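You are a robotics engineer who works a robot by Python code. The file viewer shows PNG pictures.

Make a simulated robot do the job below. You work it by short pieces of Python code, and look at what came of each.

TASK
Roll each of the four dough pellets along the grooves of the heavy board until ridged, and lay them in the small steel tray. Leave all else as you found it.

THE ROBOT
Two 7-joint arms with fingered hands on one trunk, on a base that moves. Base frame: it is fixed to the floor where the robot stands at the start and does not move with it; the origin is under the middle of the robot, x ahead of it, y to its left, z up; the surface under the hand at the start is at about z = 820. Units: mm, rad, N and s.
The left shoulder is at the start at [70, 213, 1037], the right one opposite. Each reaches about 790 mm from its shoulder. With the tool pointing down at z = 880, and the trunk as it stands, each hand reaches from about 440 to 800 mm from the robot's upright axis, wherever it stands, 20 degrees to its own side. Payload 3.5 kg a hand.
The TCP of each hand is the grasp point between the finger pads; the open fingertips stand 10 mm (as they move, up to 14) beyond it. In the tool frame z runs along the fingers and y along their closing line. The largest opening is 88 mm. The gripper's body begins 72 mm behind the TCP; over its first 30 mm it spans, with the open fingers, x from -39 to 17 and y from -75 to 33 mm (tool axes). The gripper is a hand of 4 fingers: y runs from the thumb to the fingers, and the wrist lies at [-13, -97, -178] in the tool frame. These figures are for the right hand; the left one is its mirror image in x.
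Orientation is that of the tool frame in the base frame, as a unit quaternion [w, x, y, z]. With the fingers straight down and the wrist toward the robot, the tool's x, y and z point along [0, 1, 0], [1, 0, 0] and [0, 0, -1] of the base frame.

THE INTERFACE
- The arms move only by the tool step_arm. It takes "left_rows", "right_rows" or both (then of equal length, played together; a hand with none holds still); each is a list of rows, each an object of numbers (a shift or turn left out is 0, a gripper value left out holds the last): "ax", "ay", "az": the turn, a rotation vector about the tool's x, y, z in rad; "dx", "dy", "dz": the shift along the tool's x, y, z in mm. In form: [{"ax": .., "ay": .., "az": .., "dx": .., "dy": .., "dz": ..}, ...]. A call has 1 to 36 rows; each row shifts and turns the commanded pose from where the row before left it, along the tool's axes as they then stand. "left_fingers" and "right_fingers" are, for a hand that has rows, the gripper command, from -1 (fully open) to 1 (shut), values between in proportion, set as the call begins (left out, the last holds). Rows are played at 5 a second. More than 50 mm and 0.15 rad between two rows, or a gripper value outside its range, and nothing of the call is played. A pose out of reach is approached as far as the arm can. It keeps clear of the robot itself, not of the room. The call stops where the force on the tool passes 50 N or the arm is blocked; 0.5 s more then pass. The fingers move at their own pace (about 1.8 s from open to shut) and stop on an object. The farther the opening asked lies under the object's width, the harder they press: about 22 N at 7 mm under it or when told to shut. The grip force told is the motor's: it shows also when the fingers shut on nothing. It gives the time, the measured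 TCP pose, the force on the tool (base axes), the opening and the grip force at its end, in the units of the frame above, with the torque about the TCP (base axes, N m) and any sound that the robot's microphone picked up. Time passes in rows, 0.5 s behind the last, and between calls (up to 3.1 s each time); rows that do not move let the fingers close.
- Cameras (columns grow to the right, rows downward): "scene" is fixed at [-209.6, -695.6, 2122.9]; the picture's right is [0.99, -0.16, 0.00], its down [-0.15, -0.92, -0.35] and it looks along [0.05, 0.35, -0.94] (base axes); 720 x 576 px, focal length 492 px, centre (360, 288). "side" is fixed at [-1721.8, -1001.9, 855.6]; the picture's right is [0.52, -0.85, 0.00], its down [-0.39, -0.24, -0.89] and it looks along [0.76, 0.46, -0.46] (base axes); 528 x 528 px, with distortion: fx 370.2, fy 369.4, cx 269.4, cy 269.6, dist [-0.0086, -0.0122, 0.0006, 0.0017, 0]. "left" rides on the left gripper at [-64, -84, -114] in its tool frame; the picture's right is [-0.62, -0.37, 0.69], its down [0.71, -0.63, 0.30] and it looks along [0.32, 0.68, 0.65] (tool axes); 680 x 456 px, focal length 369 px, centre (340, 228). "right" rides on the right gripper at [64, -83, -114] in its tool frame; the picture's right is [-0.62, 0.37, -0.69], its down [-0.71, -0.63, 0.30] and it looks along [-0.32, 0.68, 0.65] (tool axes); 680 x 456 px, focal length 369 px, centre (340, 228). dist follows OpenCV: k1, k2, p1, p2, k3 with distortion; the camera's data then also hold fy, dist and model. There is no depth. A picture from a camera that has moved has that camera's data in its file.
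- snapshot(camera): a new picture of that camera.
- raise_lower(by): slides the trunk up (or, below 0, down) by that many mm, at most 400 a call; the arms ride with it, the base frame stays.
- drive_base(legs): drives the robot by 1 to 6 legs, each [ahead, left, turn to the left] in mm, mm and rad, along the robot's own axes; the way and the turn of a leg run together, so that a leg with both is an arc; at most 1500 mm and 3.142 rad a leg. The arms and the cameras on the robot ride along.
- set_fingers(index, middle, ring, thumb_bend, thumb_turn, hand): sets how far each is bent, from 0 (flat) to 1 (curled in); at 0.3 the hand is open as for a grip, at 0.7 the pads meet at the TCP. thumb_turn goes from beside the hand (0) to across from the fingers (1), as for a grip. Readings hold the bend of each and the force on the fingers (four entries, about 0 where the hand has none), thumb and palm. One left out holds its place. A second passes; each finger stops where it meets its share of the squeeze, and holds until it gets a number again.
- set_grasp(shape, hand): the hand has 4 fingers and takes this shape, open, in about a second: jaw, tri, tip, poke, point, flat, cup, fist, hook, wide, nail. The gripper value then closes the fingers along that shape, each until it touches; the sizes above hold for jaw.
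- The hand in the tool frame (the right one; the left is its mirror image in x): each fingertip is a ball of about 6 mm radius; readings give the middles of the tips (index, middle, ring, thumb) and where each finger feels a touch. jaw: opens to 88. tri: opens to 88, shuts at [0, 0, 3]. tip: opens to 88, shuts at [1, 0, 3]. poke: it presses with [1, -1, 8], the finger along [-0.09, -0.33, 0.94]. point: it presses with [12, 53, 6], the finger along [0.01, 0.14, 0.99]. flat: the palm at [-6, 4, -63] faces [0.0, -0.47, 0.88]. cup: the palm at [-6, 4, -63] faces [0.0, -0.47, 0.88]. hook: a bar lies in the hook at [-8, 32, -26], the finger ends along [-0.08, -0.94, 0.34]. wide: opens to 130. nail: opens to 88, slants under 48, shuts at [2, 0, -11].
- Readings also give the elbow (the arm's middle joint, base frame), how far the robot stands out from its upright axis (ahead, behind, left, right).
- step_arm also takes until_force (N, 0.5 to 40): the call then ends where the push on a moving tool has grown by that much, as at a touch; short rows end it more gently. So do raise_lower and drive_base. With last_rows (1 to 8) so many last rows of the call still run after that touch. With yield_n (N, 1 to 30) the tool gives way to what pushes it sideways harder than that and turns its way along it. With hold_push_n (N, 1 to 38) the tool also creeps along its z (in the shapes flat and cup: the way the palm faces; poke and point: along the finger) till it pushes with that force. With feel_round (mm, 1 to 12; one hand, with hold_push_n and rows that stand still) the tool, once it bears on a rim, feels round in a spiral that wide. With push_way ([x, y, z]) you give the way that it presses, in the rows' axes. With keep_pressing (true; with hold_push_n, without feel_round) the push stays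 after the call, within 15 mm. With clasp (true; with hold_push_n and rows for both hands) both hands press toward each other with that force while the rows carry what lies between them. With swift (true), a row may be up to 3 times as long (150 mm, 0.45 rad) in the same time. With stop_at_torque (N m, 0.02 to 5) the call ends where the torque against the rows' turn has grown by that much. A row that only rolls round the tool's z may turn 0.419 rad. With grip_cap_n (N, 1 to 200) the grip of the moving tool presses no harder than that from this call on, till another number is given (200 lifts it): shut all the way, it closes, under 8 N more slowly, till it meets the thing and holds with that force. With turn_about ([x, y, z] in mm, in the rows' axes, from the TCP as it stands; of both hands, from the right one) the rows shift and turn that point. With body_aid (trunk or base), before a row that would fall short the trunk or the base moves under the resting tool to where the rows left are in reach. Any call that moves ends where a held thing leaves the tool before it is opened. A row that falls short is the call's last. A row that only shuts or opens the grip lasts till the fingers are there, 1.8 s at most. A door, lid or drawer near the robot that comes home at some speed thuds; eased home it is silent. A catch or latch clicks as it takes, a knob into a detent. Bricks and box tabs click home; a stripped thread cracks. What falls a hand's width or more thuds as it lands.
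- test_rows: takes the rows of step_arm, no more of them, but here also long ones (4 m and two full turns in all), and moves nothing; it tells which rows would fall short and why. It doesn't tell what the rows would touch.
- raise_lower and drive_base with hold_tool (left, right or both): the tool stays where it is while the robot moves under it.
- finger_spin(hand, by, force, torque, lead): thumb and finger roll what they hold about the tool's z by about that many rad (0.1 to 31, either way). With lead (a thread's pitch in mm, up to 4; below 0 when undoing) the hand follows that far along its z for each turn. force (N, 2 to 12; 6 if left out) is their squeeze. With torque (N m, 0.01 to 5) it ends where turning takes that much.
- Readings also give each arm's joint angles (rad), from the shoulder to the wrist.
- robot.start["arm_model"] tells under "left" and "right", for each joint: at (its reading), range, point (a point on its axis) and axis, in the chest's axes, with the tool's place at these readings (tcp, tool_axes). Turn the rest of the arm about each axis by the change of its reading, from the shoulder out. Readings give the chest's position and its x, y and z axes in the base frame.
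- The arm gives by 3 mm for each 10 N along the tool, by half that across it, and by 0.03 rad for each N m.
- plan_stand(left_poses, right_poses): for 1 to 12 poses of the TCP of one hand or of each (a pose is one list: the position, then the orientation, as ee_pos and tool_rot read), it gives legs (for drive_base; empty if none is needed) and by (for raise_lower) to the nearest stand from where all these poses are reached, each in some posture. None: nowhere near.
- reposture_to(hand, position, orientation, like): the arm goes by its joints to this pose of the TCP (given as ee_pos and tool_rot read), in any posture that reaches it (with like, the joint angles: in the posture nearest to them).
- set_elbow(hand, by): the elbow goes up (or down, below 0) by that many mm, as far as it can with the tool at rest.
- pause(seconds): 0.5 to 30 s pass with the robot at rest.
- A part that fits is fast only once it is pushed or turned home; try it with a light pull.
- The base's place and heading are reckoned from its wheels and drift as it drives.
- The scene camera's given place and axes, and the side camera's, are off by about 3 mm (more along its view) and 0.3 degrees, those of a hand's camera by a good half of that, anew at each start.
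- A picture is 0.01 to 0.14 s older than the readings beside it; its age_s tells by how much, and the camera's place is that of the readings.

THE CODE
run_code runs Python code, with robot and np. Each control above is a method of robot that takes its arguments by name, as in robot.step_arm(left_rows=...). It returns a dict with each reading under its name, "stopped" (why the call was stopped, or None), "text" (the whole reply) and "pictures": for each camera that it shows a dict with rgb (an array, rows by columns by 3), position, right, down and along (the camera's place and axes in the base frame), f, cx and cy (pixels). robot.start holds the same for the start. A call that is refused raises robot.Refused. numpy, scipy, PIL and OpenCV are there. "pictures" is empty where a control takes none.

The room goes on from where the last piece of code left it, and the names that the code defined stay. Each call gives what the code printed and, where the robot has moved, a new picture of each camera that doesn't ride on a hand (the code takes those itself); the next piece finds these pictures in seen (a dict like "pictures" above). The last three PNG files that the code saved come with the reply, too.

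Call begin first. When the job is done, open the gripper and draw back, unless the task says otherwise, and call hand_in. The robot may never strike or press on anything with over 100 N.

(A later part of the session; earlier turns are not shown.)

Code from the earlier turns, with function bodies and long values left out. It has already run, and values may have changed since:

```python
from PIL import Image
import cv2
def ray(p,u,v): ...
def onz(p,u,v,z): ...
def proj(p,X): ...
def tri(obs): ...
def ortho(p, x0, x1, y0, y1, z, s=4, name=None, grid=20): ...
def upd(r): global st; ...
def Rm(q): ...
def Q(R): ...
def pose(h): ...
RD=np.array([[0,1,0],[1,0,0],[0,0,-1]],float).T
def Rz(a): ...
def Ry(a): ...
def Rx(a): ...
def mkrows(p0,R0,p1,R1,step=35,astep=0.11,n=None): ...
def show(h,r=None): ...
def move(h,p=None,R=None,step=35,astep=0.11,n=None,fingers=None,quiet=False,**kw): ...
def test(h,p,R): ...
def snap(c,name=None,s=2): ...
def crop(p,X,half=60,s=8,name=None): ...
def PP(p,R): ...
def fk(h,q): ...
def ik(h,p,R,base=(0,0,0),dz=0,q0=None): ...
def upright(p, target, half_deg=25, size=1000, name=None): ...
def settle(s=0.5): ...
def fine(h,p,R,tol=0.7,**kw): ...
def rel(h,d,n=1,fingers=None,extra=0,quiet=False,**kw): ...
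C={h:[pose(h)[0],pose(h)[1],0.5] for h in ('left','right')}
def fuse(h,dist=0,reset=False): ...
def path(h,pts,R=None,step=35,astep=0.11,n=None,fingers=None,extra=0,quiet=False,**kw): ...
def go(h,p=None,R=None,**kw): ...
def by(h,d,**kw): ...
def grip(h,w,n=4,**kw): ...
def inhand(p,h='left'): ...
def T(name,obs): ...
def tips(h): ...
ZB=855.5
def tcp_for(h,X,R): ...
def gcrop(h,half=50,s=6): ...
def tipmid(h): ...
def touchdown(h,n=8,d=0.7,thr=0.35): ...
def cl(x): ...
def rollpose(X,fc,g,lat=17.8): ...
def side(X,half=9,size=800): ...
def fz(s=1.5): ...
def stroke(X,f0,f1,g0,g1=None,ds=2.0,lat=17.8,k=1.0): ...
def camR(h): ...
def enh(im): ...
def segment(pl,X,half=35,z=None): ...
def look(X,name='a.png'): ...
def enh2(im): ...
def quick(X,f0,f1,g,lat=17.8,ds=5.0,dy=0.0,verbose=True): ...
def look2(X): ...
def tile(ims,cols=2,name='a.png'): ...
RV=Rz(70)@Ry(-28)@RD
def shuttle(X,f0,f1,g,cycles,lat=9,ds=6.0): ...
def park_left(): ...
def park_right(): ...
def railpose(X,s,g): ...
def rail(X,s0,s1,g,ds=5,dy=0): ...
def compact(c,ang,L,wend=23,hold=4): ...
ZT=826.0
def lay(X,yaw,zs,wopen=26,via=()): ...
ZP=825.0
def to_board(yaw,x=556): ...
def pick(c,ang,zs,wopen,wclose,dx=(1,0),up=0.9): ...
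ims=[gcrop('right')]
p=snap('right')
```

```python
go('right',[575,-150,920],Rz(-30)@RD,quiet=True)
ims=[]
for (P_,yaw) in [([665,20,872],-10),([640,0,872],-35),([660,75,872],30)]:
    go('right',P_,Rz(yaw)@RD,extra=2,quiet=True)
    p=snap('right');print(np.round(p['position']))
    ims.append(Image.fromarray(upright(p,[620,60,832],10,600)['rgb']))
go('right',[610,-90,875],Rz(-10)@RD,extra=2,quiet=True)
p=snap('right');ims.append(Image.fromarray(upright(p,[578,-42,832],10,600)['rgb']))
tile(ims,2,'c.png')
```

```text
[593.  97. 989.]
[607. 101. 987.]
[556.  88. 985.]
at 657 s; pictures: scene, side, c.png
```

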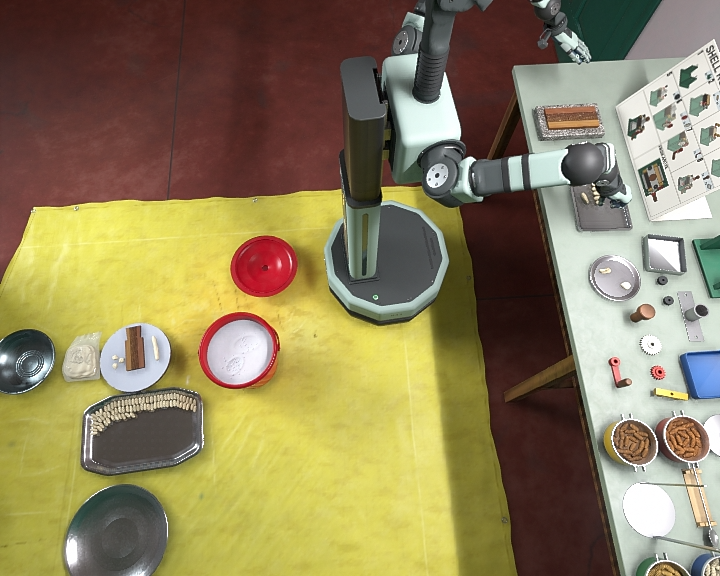

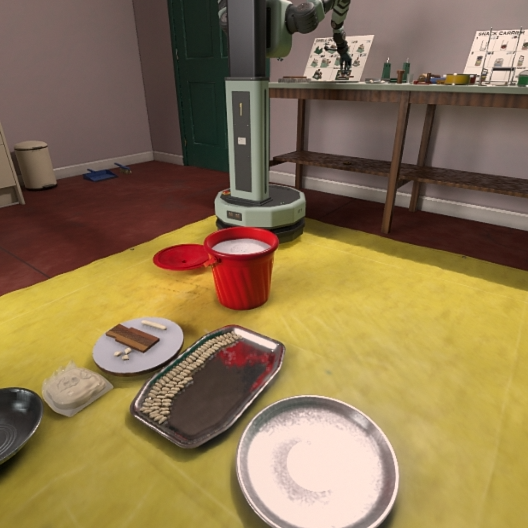

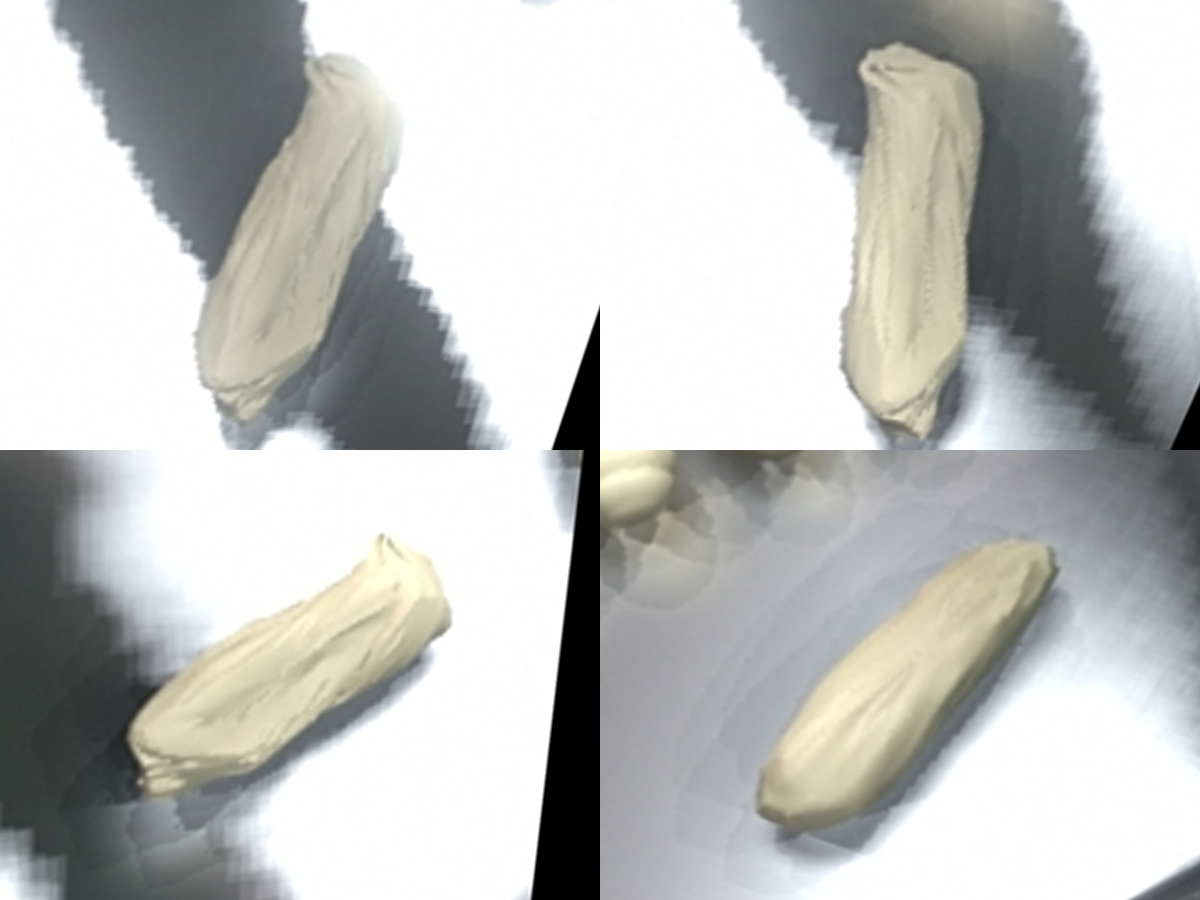

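```python
go('right',[575,-150,920],Rz(-30)@RD,quiet=True)
go('right',[585,-300,890],Rz(-88)@RD,quiet=True)
grip('right',29,n=3)
R=Rz(-107)@RD
go('right',tcp_for('right',[602.5,-328,ZP+30],R),R,extra=2)
p=snap('right');print(tips('right'))
im=ortho(p,570,635,-360,-295,ZP+7,s=10,grid=10)
for t in tips('right')[[0,1,3]]:
    cv2.circle(im,(int((-295-t[1])*10),int((635-t[0])*10)),60,(0,0,255),1)
Image.fromarray(im).save('a.png');gcrop('right',70,5).save('b.png')
```

```text
right t 662.1 pos [585.2, -298.2, 892.2] F [0.2, 0.0, -0.2] w 26.0 g 0.1 ff [0.1, 0.0, 0.0, 0.1, 0.1, 0.0] stop None
right t 664.2 pos [602.9, -327.8, 858.0] F [0.5, 0.5, 0.5] w 26.0 g 0.1 ff [0.0, 0.1, 0.1, 0.1, 0.0, 0.0] stop None
   est [ 602.9 -327.8  858.2]
[[ 602.83 -349.97  854.69]
 [ 589.8  -346.08  854.54]
 [ 584.21 -315.89  903.57]
 [ 608.69 -307.94  854.94]]
at 664 s; pictures: scene, side, a.png, b.png
```

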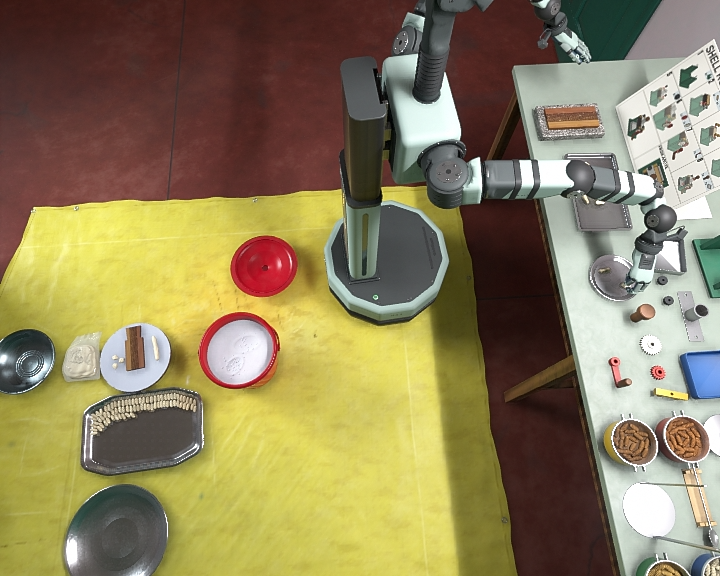

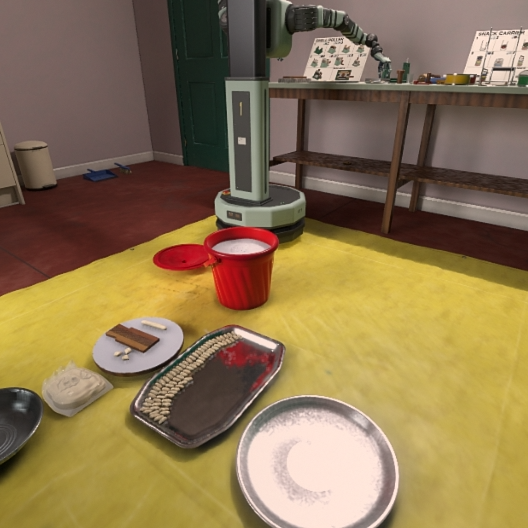

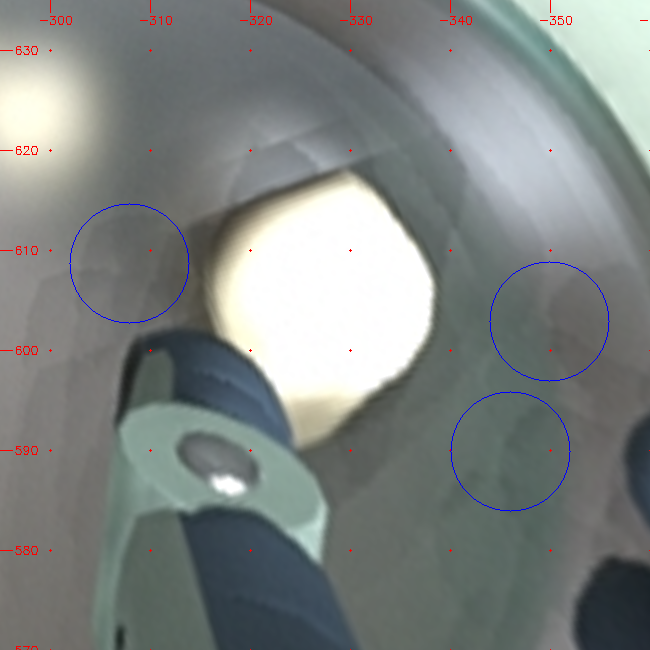

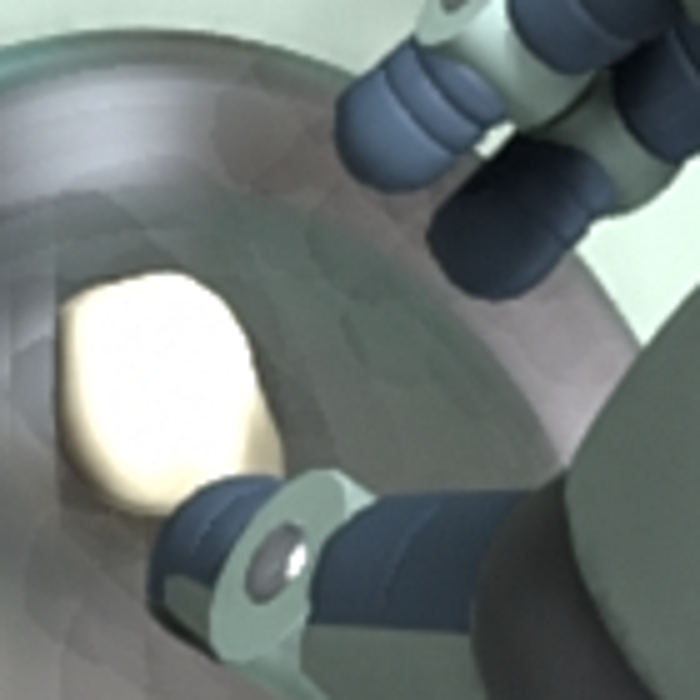

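```python
R=Rz(-105)@RD
X=np.array([605.0,-325.0])
go('right',tcp_for('right',[*X,ZP+24],R),R,step=10,extra=2,quiet=True)
go('right',tcp_for('right',[*X,ZP+10.5],R),R,step=6,extra=2)
ims=[gcrop('right')]
grip('right',23,n=2,grip_cap_n=1)
touchdown('right',8)
by('right',[0,0,0.8],quiet=True)
ims.append(gcrop('right'))
grip('right',13.5,n=2,grip_cap_n=1);ims.append(gcrop('right'))
r=by('right',[0,0,9],step=3);ims.append(gcrop('right'))
tile(ims,2,'c.png')
```

```text
right t 666.1 pos [603.9, -326.2, 837.9] F [-0.3, -0.5, 0.0] w 26.0 g 0.0 ff [0.1, 0.0, 0.1, 0.0, 0.0, 0.1] stop None
   est [ 605.  -325.2  838.6]
right t 666.9 pos [603.9, -326.3, 838.0] F [0.7, 0.0, 0.8] w 22.0 g 0.0 ff [0.0, 0.1, 0.0, 0.0, 0.0, 0.0] stop None
touch [832.75 832.13 880.61 832.54] [0.1, 0.0, 0.0, 0.0, 0.4, 0.1] 3
right t 670.6 pos [604.6, -326.5, 836.8] F [0.0, 0.0, 0.4] w 13.0 g 0.5 ff [0.0, 0.0, 0.1, 0.0, 0.0, 0.0] stop None
right t 671.9 pos [604.7, -326.5, 845.6] F [0.3, -0.1, -0.1] w 9.0 g 1.0 ff [0.0, 0.1, 0.0, 0.0, 0.1, 0.0] stop None
   est [ 604.7 -326.2  845.3]
at 672 s; pictures: scene, side, c.png
```

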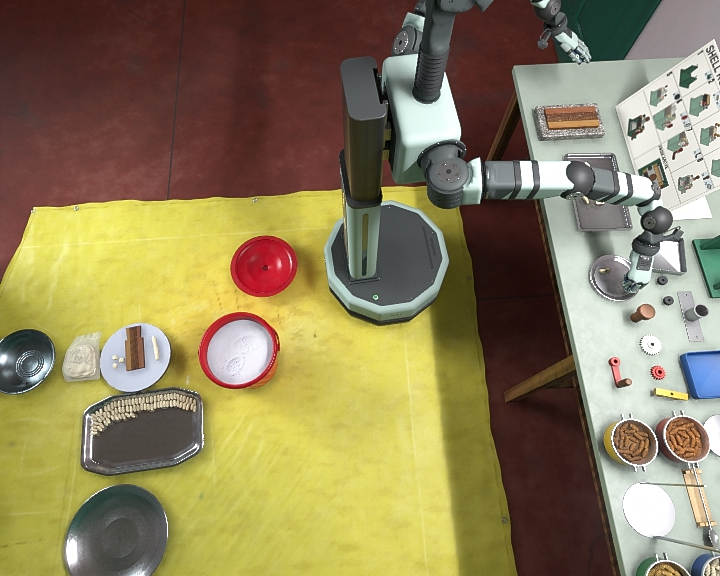

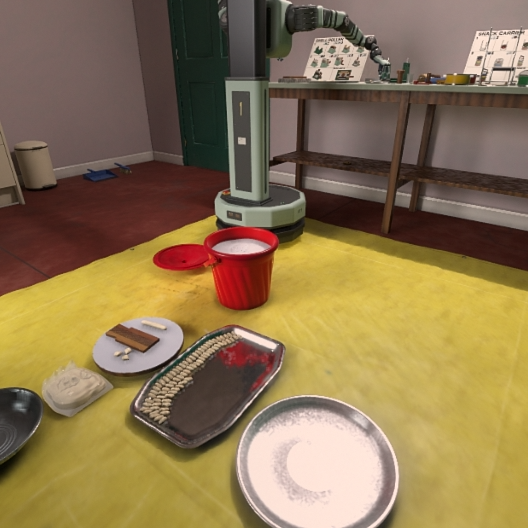

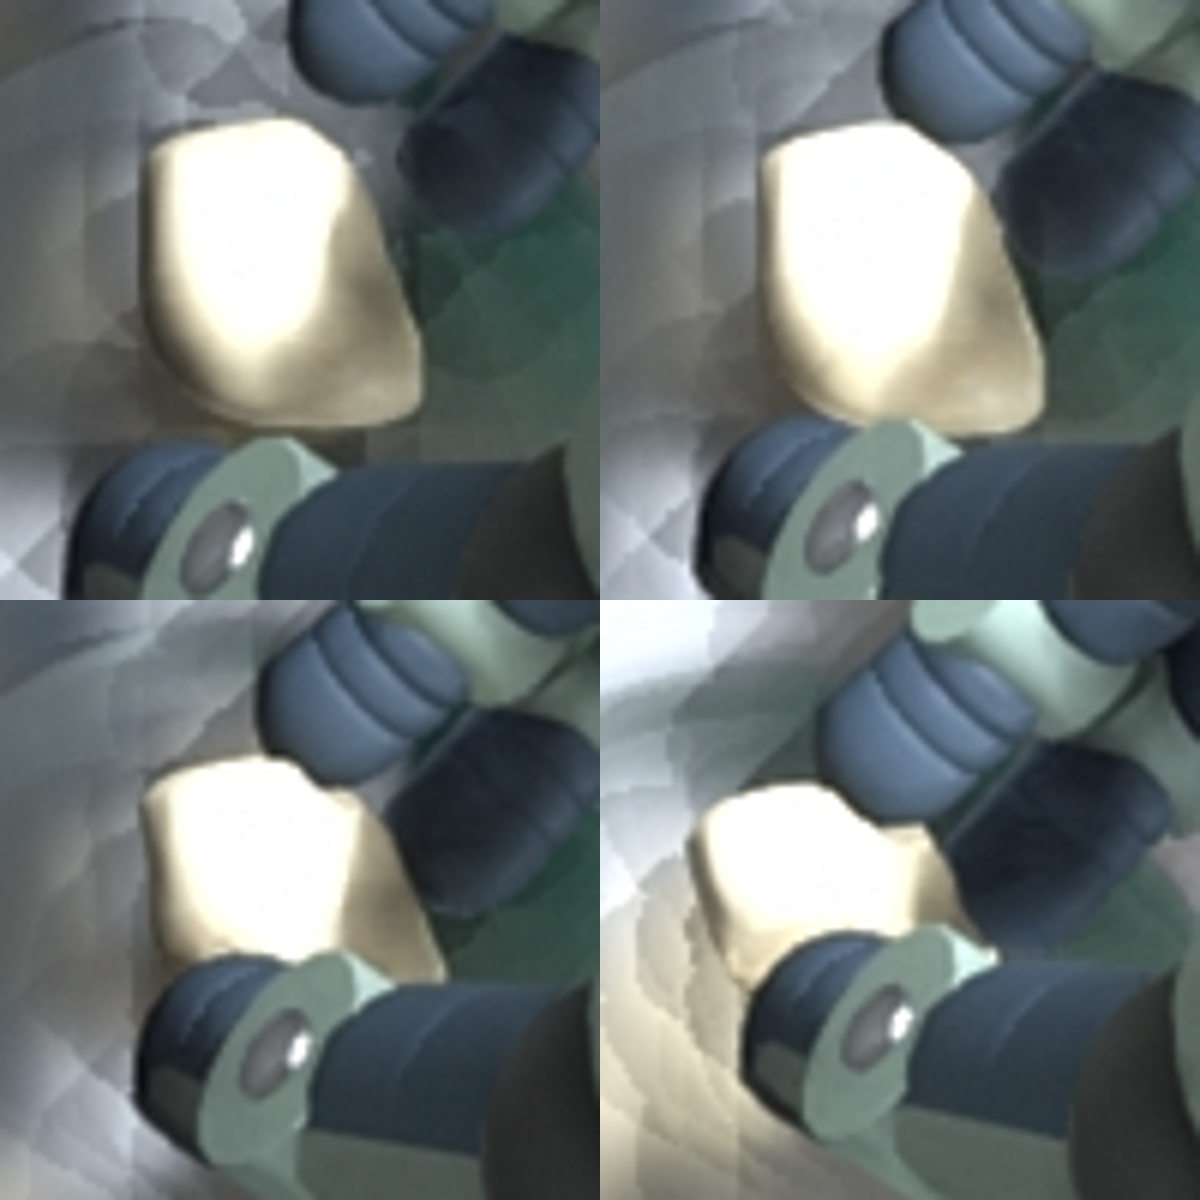

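```python
r=to_board(-8)
go('right',[590,130,920],Rz(20)@RD,quiet=True);go('right',[615,70,887],RV,quiet=True)
go('left',[580,290,920],Rz(-15)@RD,quiet=True)
res,pl,ps=look([556,241])
```

```text
right t 672.9 pos [605.3, -324.9, 863.1] F [-1.3, 0.2, -0.2] w 8.2 g 0.3 ff [0.0, 0.0, 0.0, 0.0, 0.1, 0.0] stop None
   est [ 604.8 -326.   863.2]
right t 681.3 pos [557.9, 240.1, 867.7] F [-0.4, -0.4, 2.6] w 8.3 g 0.1 ff [0.0, 0.1, 0.1, 0.0, 0.0, 0.0] stop None
   est [556.3 240.4 867.3]
right t 682.7 pos [557.3, 241.0, 867.1] F [0.4, 0.1, -0.7] w 29.1 g 0.1 ff [0.0, 0.0, 0.1, 0.0, 0.0, 0.0] stop None
pellet c [557.2 238.8] off centre line -2.2 axis 82.9 L 31.7 W 21.2
at 691 s; pictures: scene, side, c.png, a.png
```

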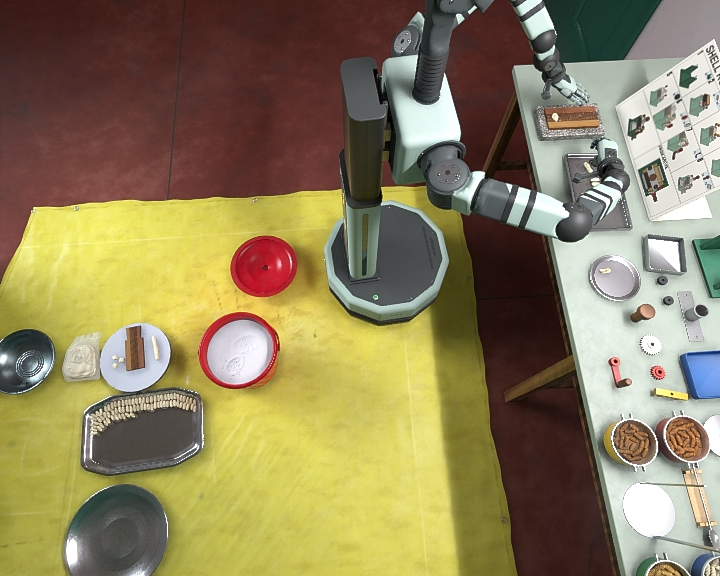

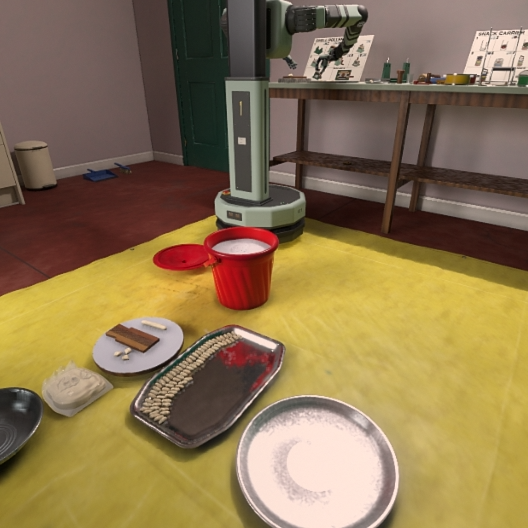

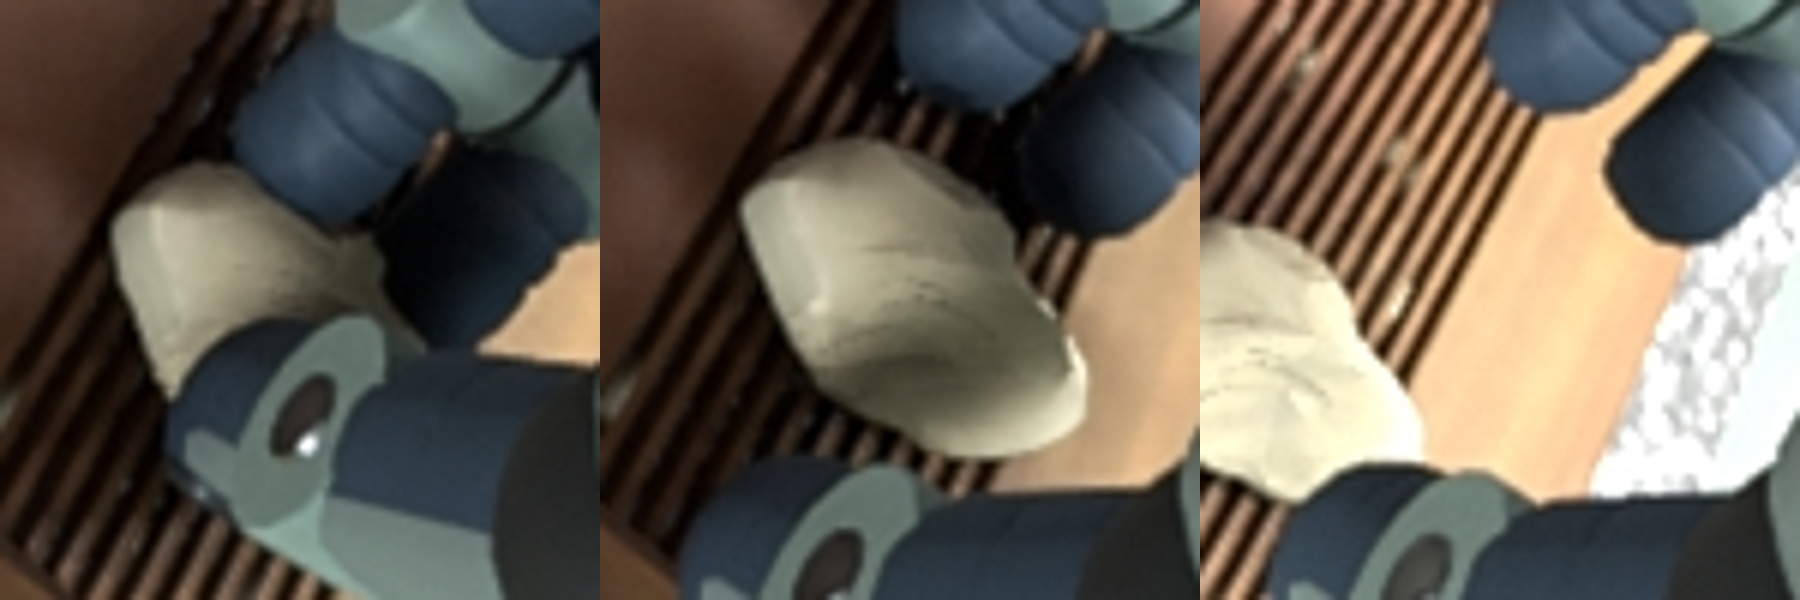

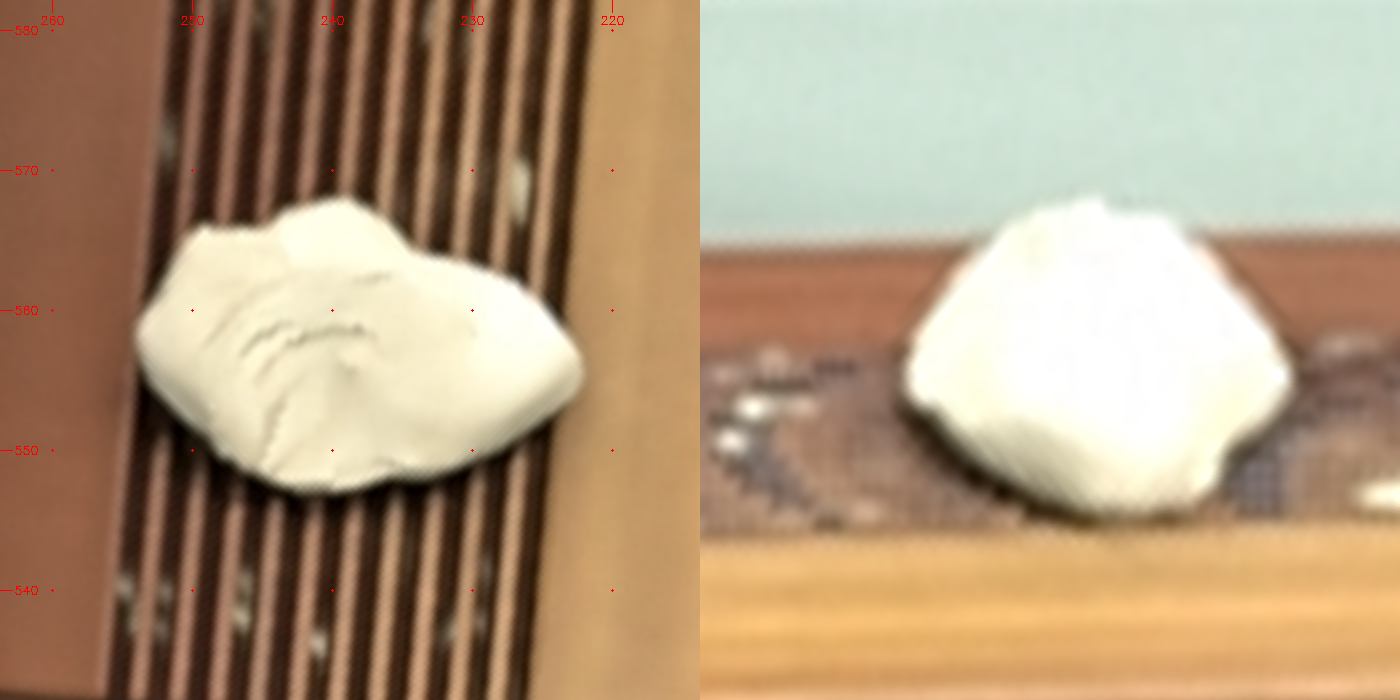

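```python
X=rail(res[0],80,8,10,ds=3,dy=1.5)
res,pl,ps=look(X)
```

```text
F [0.1, 0.2, 1.0] [0.0, 0.0, 0.0, 0.0, 0.0, 0.1] [ 0.9  2.1 -0.6] None
pellet c [632.1 235.5] off centre line 1.1 axis 83.5 L 39.9 W 14.4
at 702 s; pictures: scene, side, a.png
```

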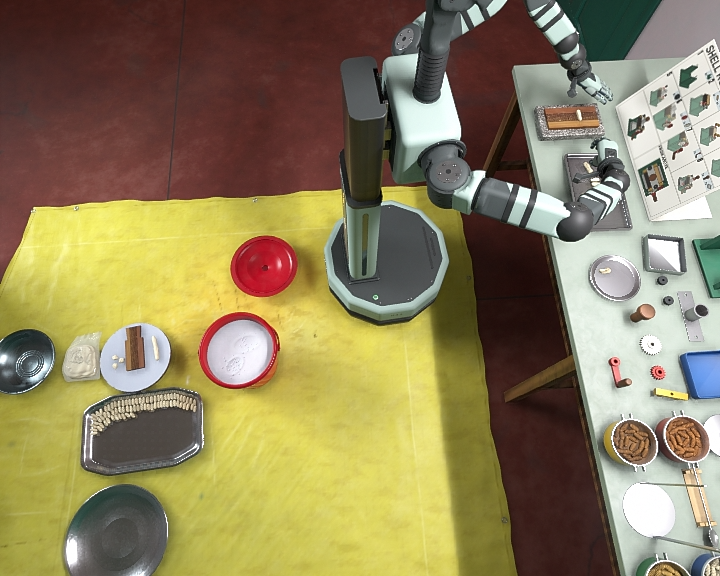

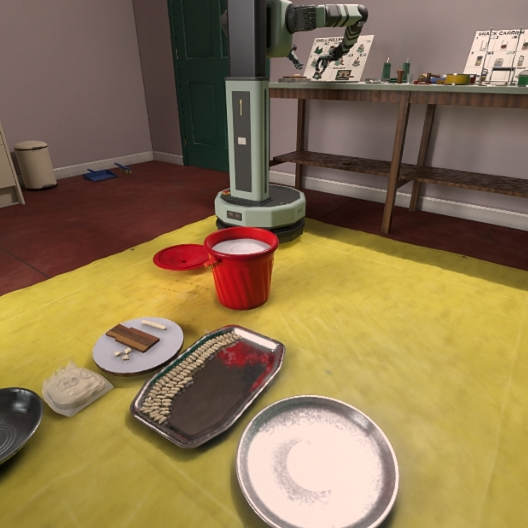

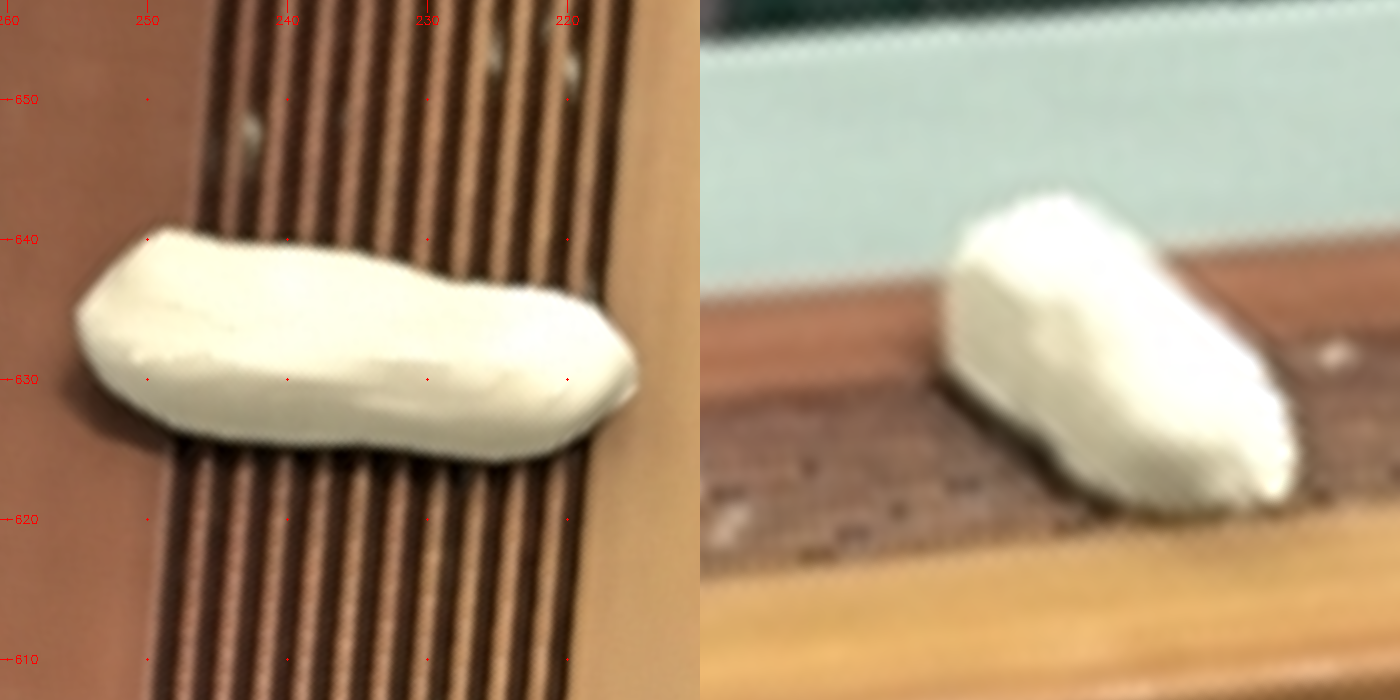

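```python
c=res[0]
acc=0
for i in range(8):
    pl=snap('left');acc=acc+ortho(pl,c[0]-14,c[0]+14,c[1]-25,c[1]+25,ZB+6.5,s=20,grid=0).astype(float)
acc/=8
g=acc[...,2]
hp=g-cv2.GaussianBlur(g,(0,0),sigmaX=30,sigmaY=0.1)
out=np.clip(128+hp*12,0,255).astype(np.uint8)
Image.fromarray(np.vstack([acc.astype(np.uint8),np.dstack([out]*3)])).save('a.png')
print(pl['position'])
```

```text
[550.7 207.  997.8]
at 702 s; pictures: a.png
```

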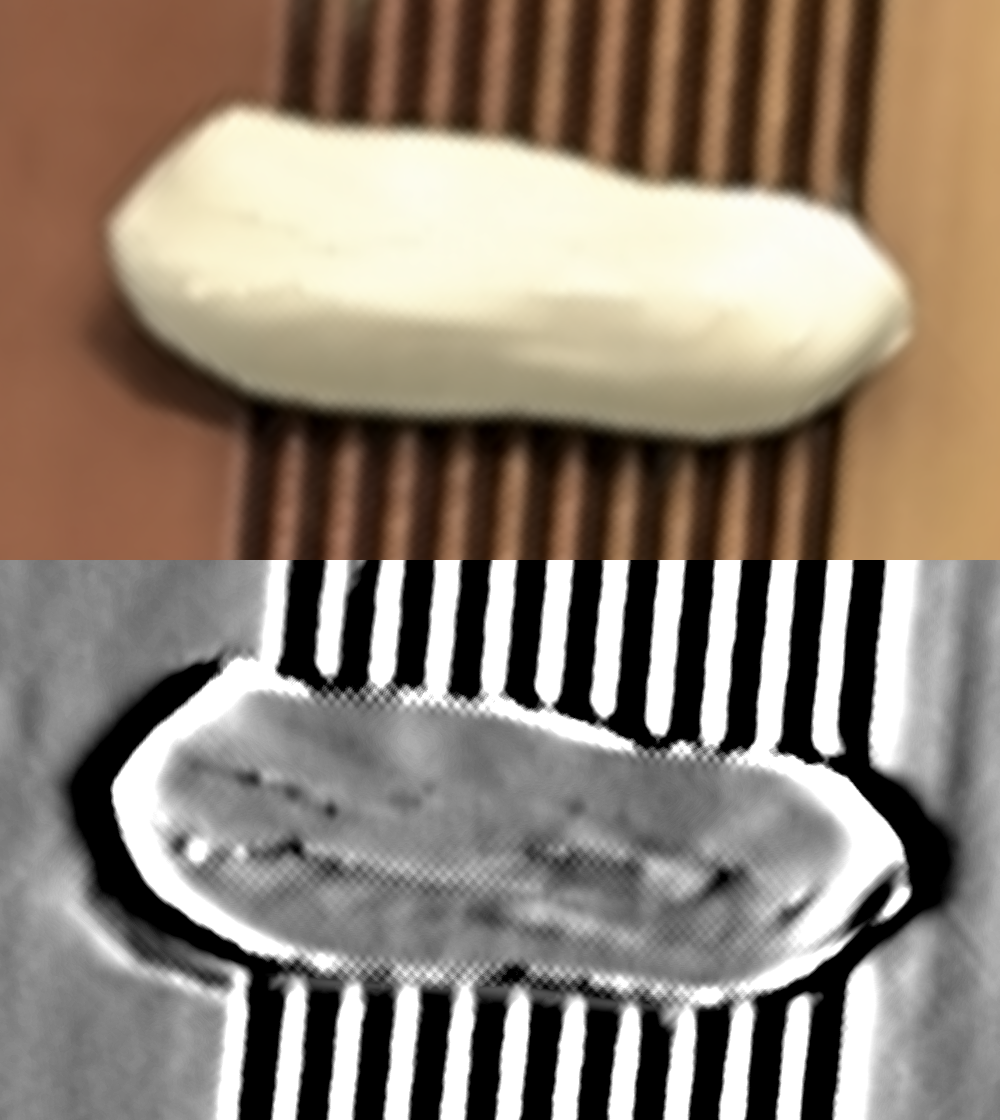

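```python
X=rail(res[0],8,74,8.7,ds=5,dy=-1.0)
res,pl,ps=look(X)
```

```text
F [0.1, -0.9, 0.3] [0.1, 0.0, 0.0, 0.1, 0.0, 0.1] [ 0.8 -0.3  1.2] None
pellet c [565.3 239.5] off centre line -0.8 axis 92.0 L 42.6 W 14.2
at 711 s; pictures: scene, side, a.png
```

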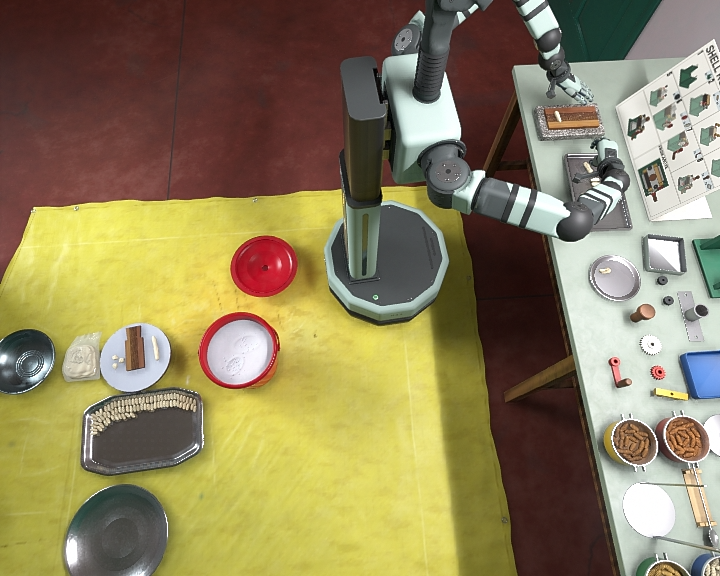

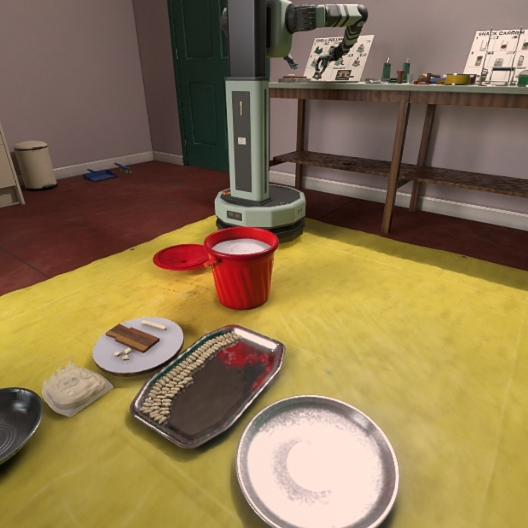

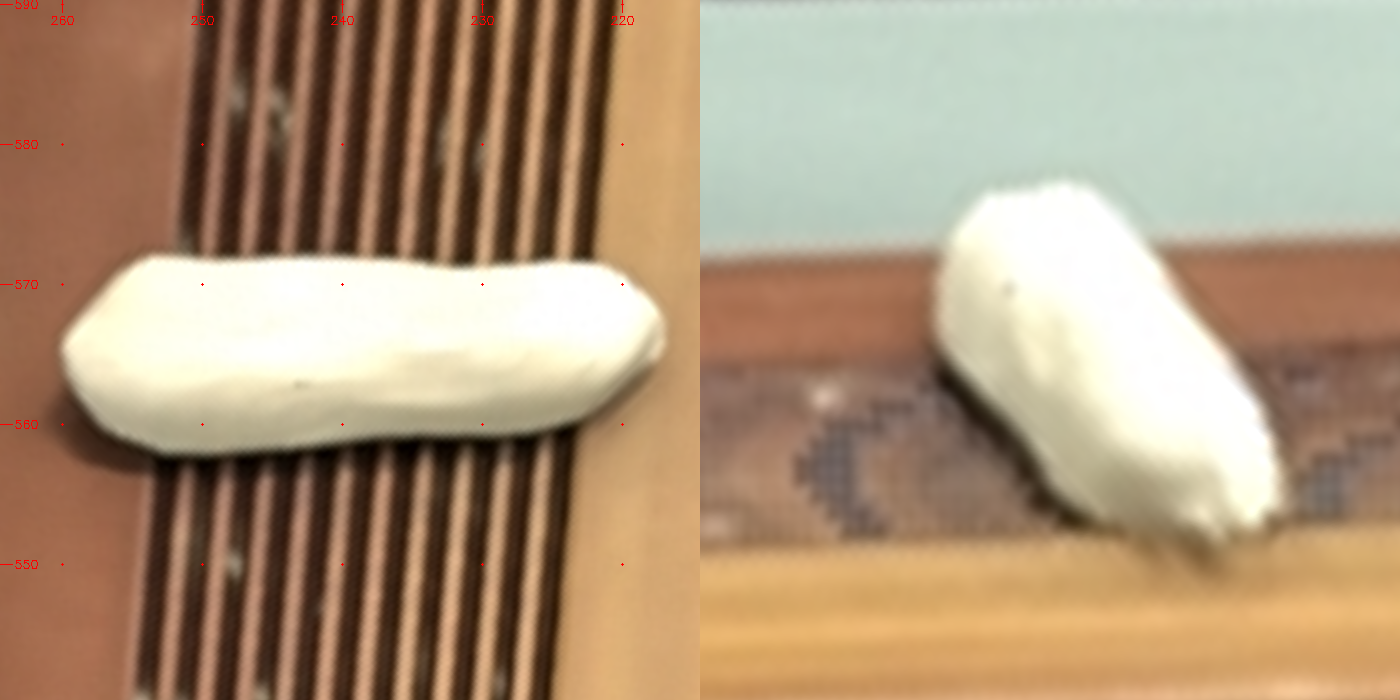

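```python
park_left()
go('right',[600,120,920],Rz(60)@RD,quiet=True)
go('right',[570,150,920],Rz(-5)@RD,quiet=True)
go('right',[565,235,900],Rz(0)@RD,extra=2,quiet=True)
p=snap('right');rs=segment(p,res[0])
r=pick(rs[0]+[0,0.5],rs[1],ZB+0.5,25,10,dx=(0.5,0),up=0.4)
```

```text
pellet c [567.3 238.7] off centre line -1.4 axis 95.0 L 43.5 W 14.5
right t 719.8 pos [565.3, 233.7, 899.2] F [0.3, -0.5, 0.2] w 25.7 g 0.0 ff [0.0, 0.0, 0.0, 0.0, 0.1, 0.0] stop None
touch [863.84 864.51 913.87 865.1 ] [0.4, 0.0, 0.1, 0.0, 0.4, 0.0] 1
right t 725.3 pos [569.3, 240.5, 867.3] F [0.0, 0.7, -0.3] w 10.0 g 0.1 ff [0.1, 0.1, 0.0, 0.1, 0.0, 0.0] stop None
right t 726.4 pos [569.6, 239.8, 877.4] F [-0.9, -0.4, 0.6] w 10.2 g 0.2 ff [0.0, 0.0, 0.0, 0.1, 0.1, 0.1] stop None
   est [568.9 240.  876.7]
at 726 s; pictures: scene, side, c.png
```

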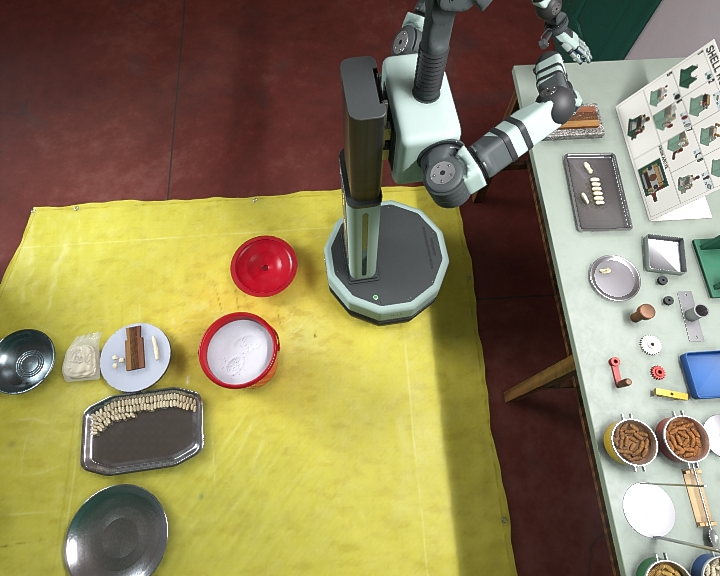

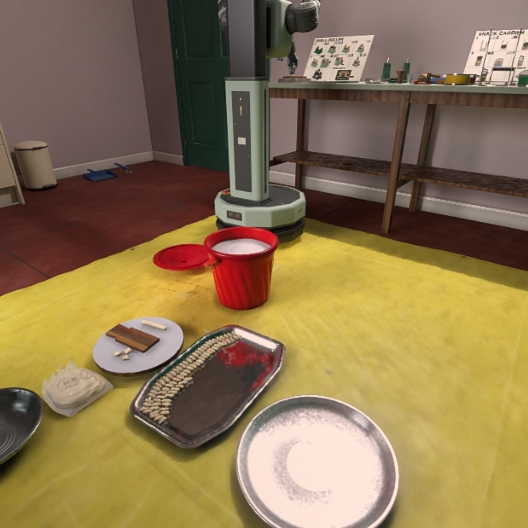

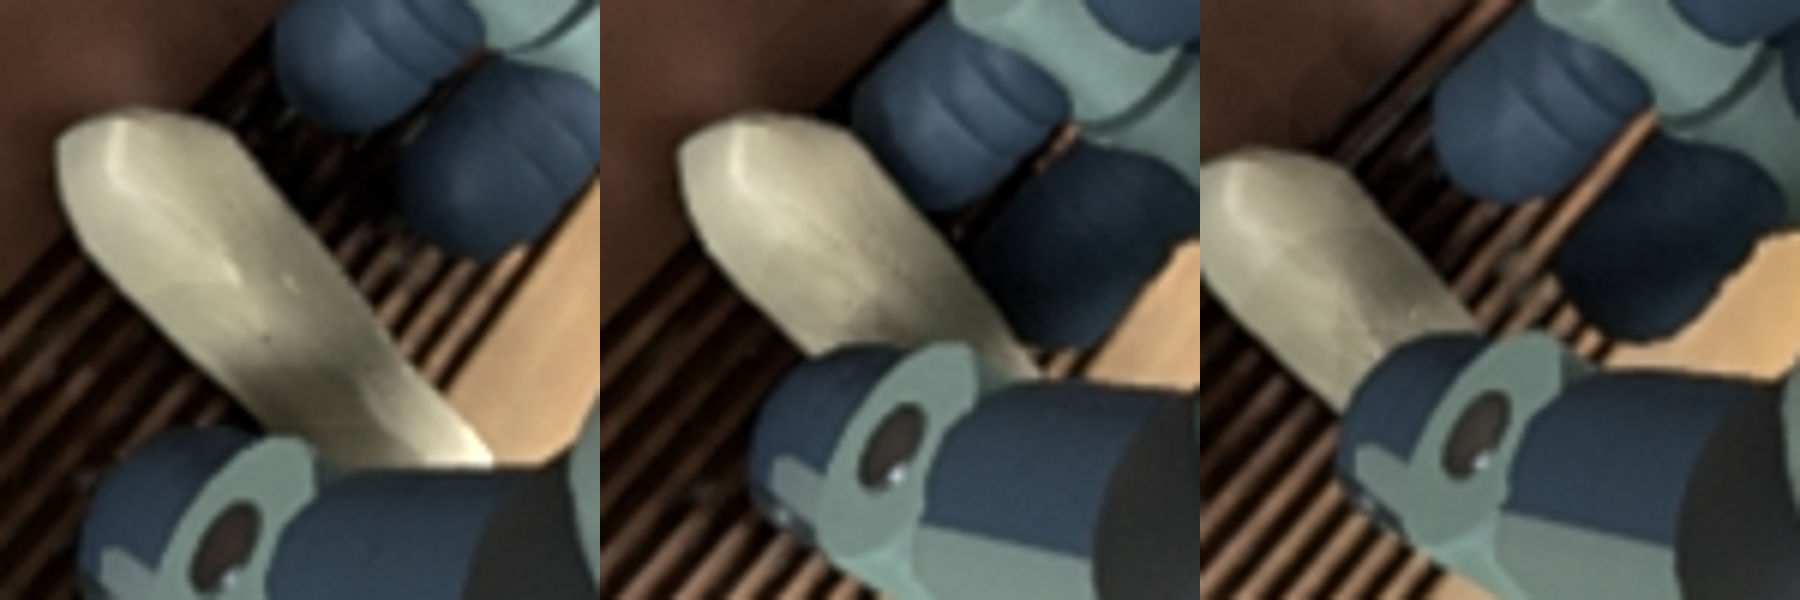

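```python
grip('right',25,n=2)
by('right',[0,0,16],step=8,extra=2,quiet=True)
p=snap('right');rs=segment(p,res[0])
def pick2(c,ang,zs,wopen,wclose,dx=(0.5,0),up=0.3,thr=0.8):
    R=Rz(ang-90)@RD
    X=np.array([c[0]+dx[0],c[1]+dx[1]])
    go('right',tcp_for('right',[*X,zs+24],R),R,step=10,extra=2,quiet=True)
    go('right',tcp_for('right',[*X,zs+9.5],R),R,step=6,extra=2,quiet=True)
    touchdown('right',8,d=0.5,thr=thr)
    by('right',[0,0,up],quiet=True)
    ims=[gcrop('right')]
    grip('right',wclose,n=3,grip_cap_n=1);ims.append(gcrop('right'))
    r=by('right',[0,0,9],step=2);ims.append(gcrop('right'))
    tile(ims,3,'c.png');return r
r=pick2(rs[0]+[0,0.5],rs[1],ZB+0.5,25,9)
```

```text
right t 727.3 pos [569.6, 239.8, 877.4] F [0.2, 0.4, 0.7] w 23.9 g 0.0 ff [0.1, 0.0, 0.0, 0.0, 0.0, 0.0] stop None
pellet c [567.4 243.1] off centre line 3.0 axis 98.3 L 32.5 W 15.8
touch [862.2  862.18 911.68 863.  ] [0.9, 0.6, 0.0, 0.0, 2.1, 0.0] 6
right t 735.6 pos [566.1, 244.3, 866.2] F [-0.2, -0.2, 3.1] w 11.9 g 1.1 ff [1.4, 0.0, 0.0, 0.0, 2.0, 0.0] stop None
right t 736.8 pos [566.9, 243.3, 871.4] F [-0.3, 0.4, 0.1] w 10.9 g 0.8 ff [0.0, 0.1, 0.0, 0.0, 0.1, 0.0] stop stopped in row 4 (right hand): the held thing left the tool; the commanded pose is now the measured one
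   est [566.9 243.3 871.4]
at 737 s; pictures: scene, side, c.png
```

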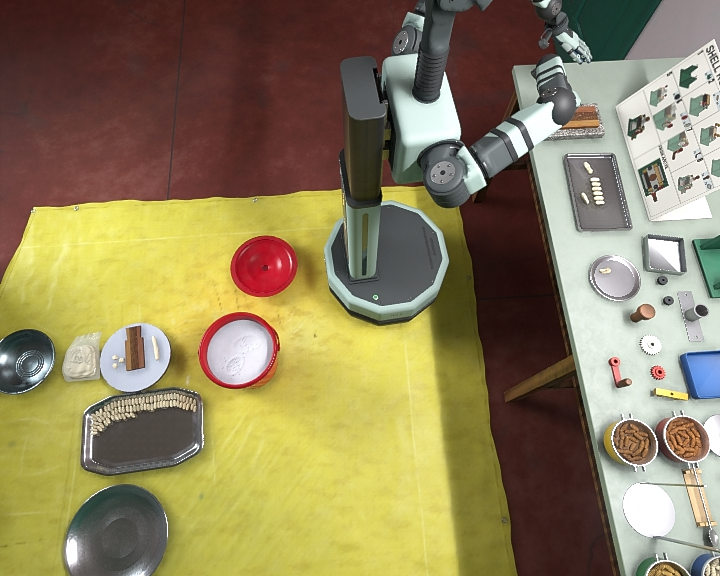

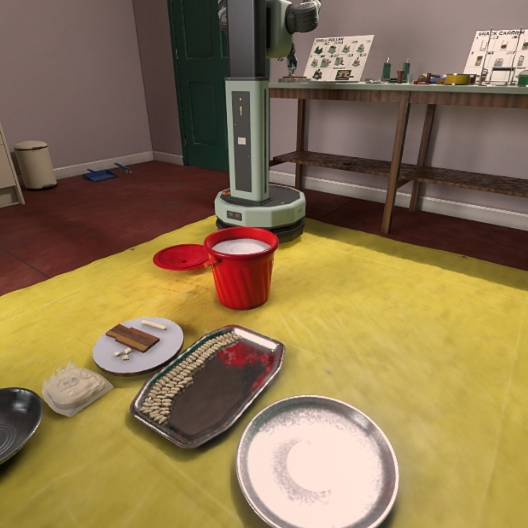

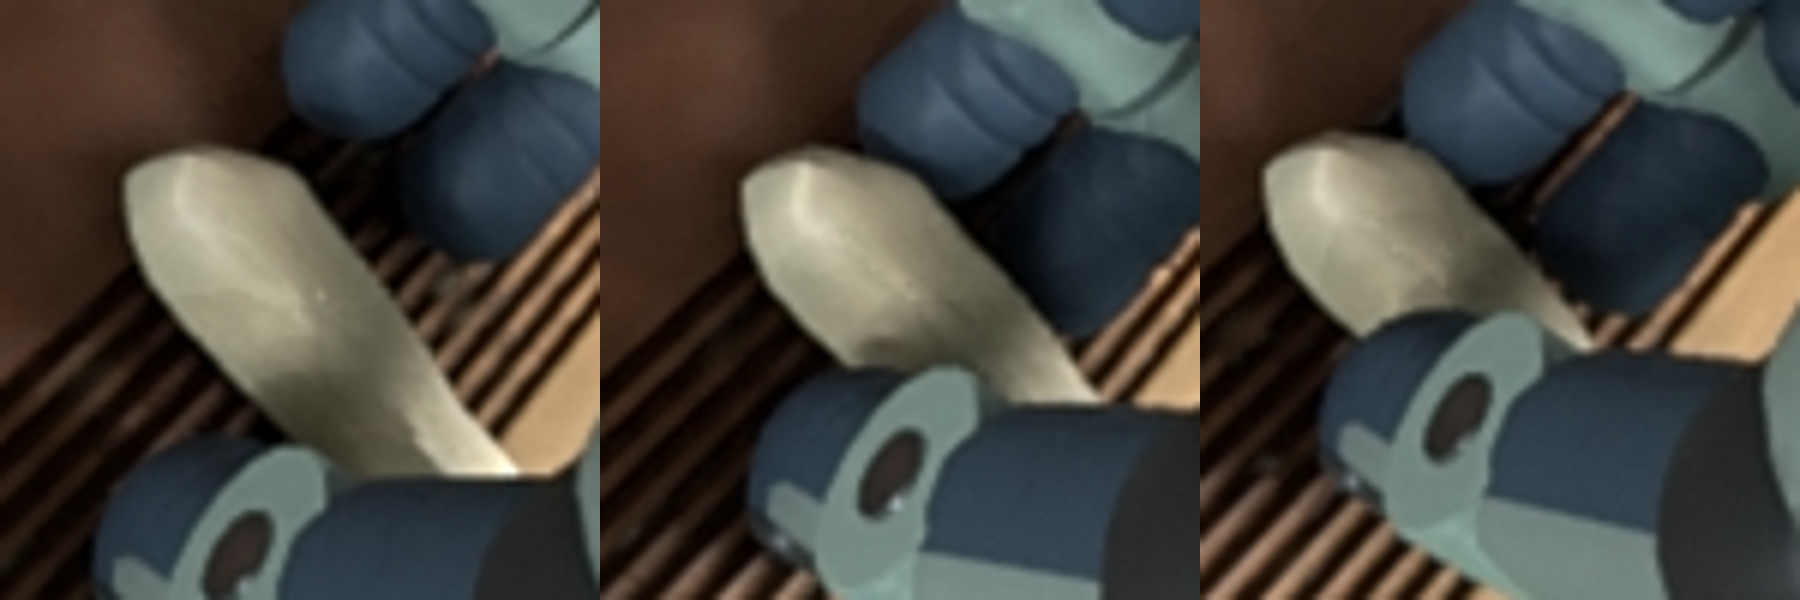

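```python
ims=[gcrop('right')]
r=by('right',[0,0,4],step=2);ims.append(gcrop('right'))
tile(ims,2,'c.png');print(tips('right'))
```

```text
right t 737.5 pos [568.0, 243.3, 873.6] F [0.3, -0.2, -0.9] w 10.0 g 0.2 ff [0.0, 0.1, 0.1, 0.0, 0.0, 0.0] stop None
   est [567.5 243.3 874.5]
[[575.97 252.83 871.01]
 [578.43 236.62 869.97]
 [563.82 221.75 920.15]
 [555.27 241.63 872.89]]
at 738 s; pictures: scene, side, c.png
```

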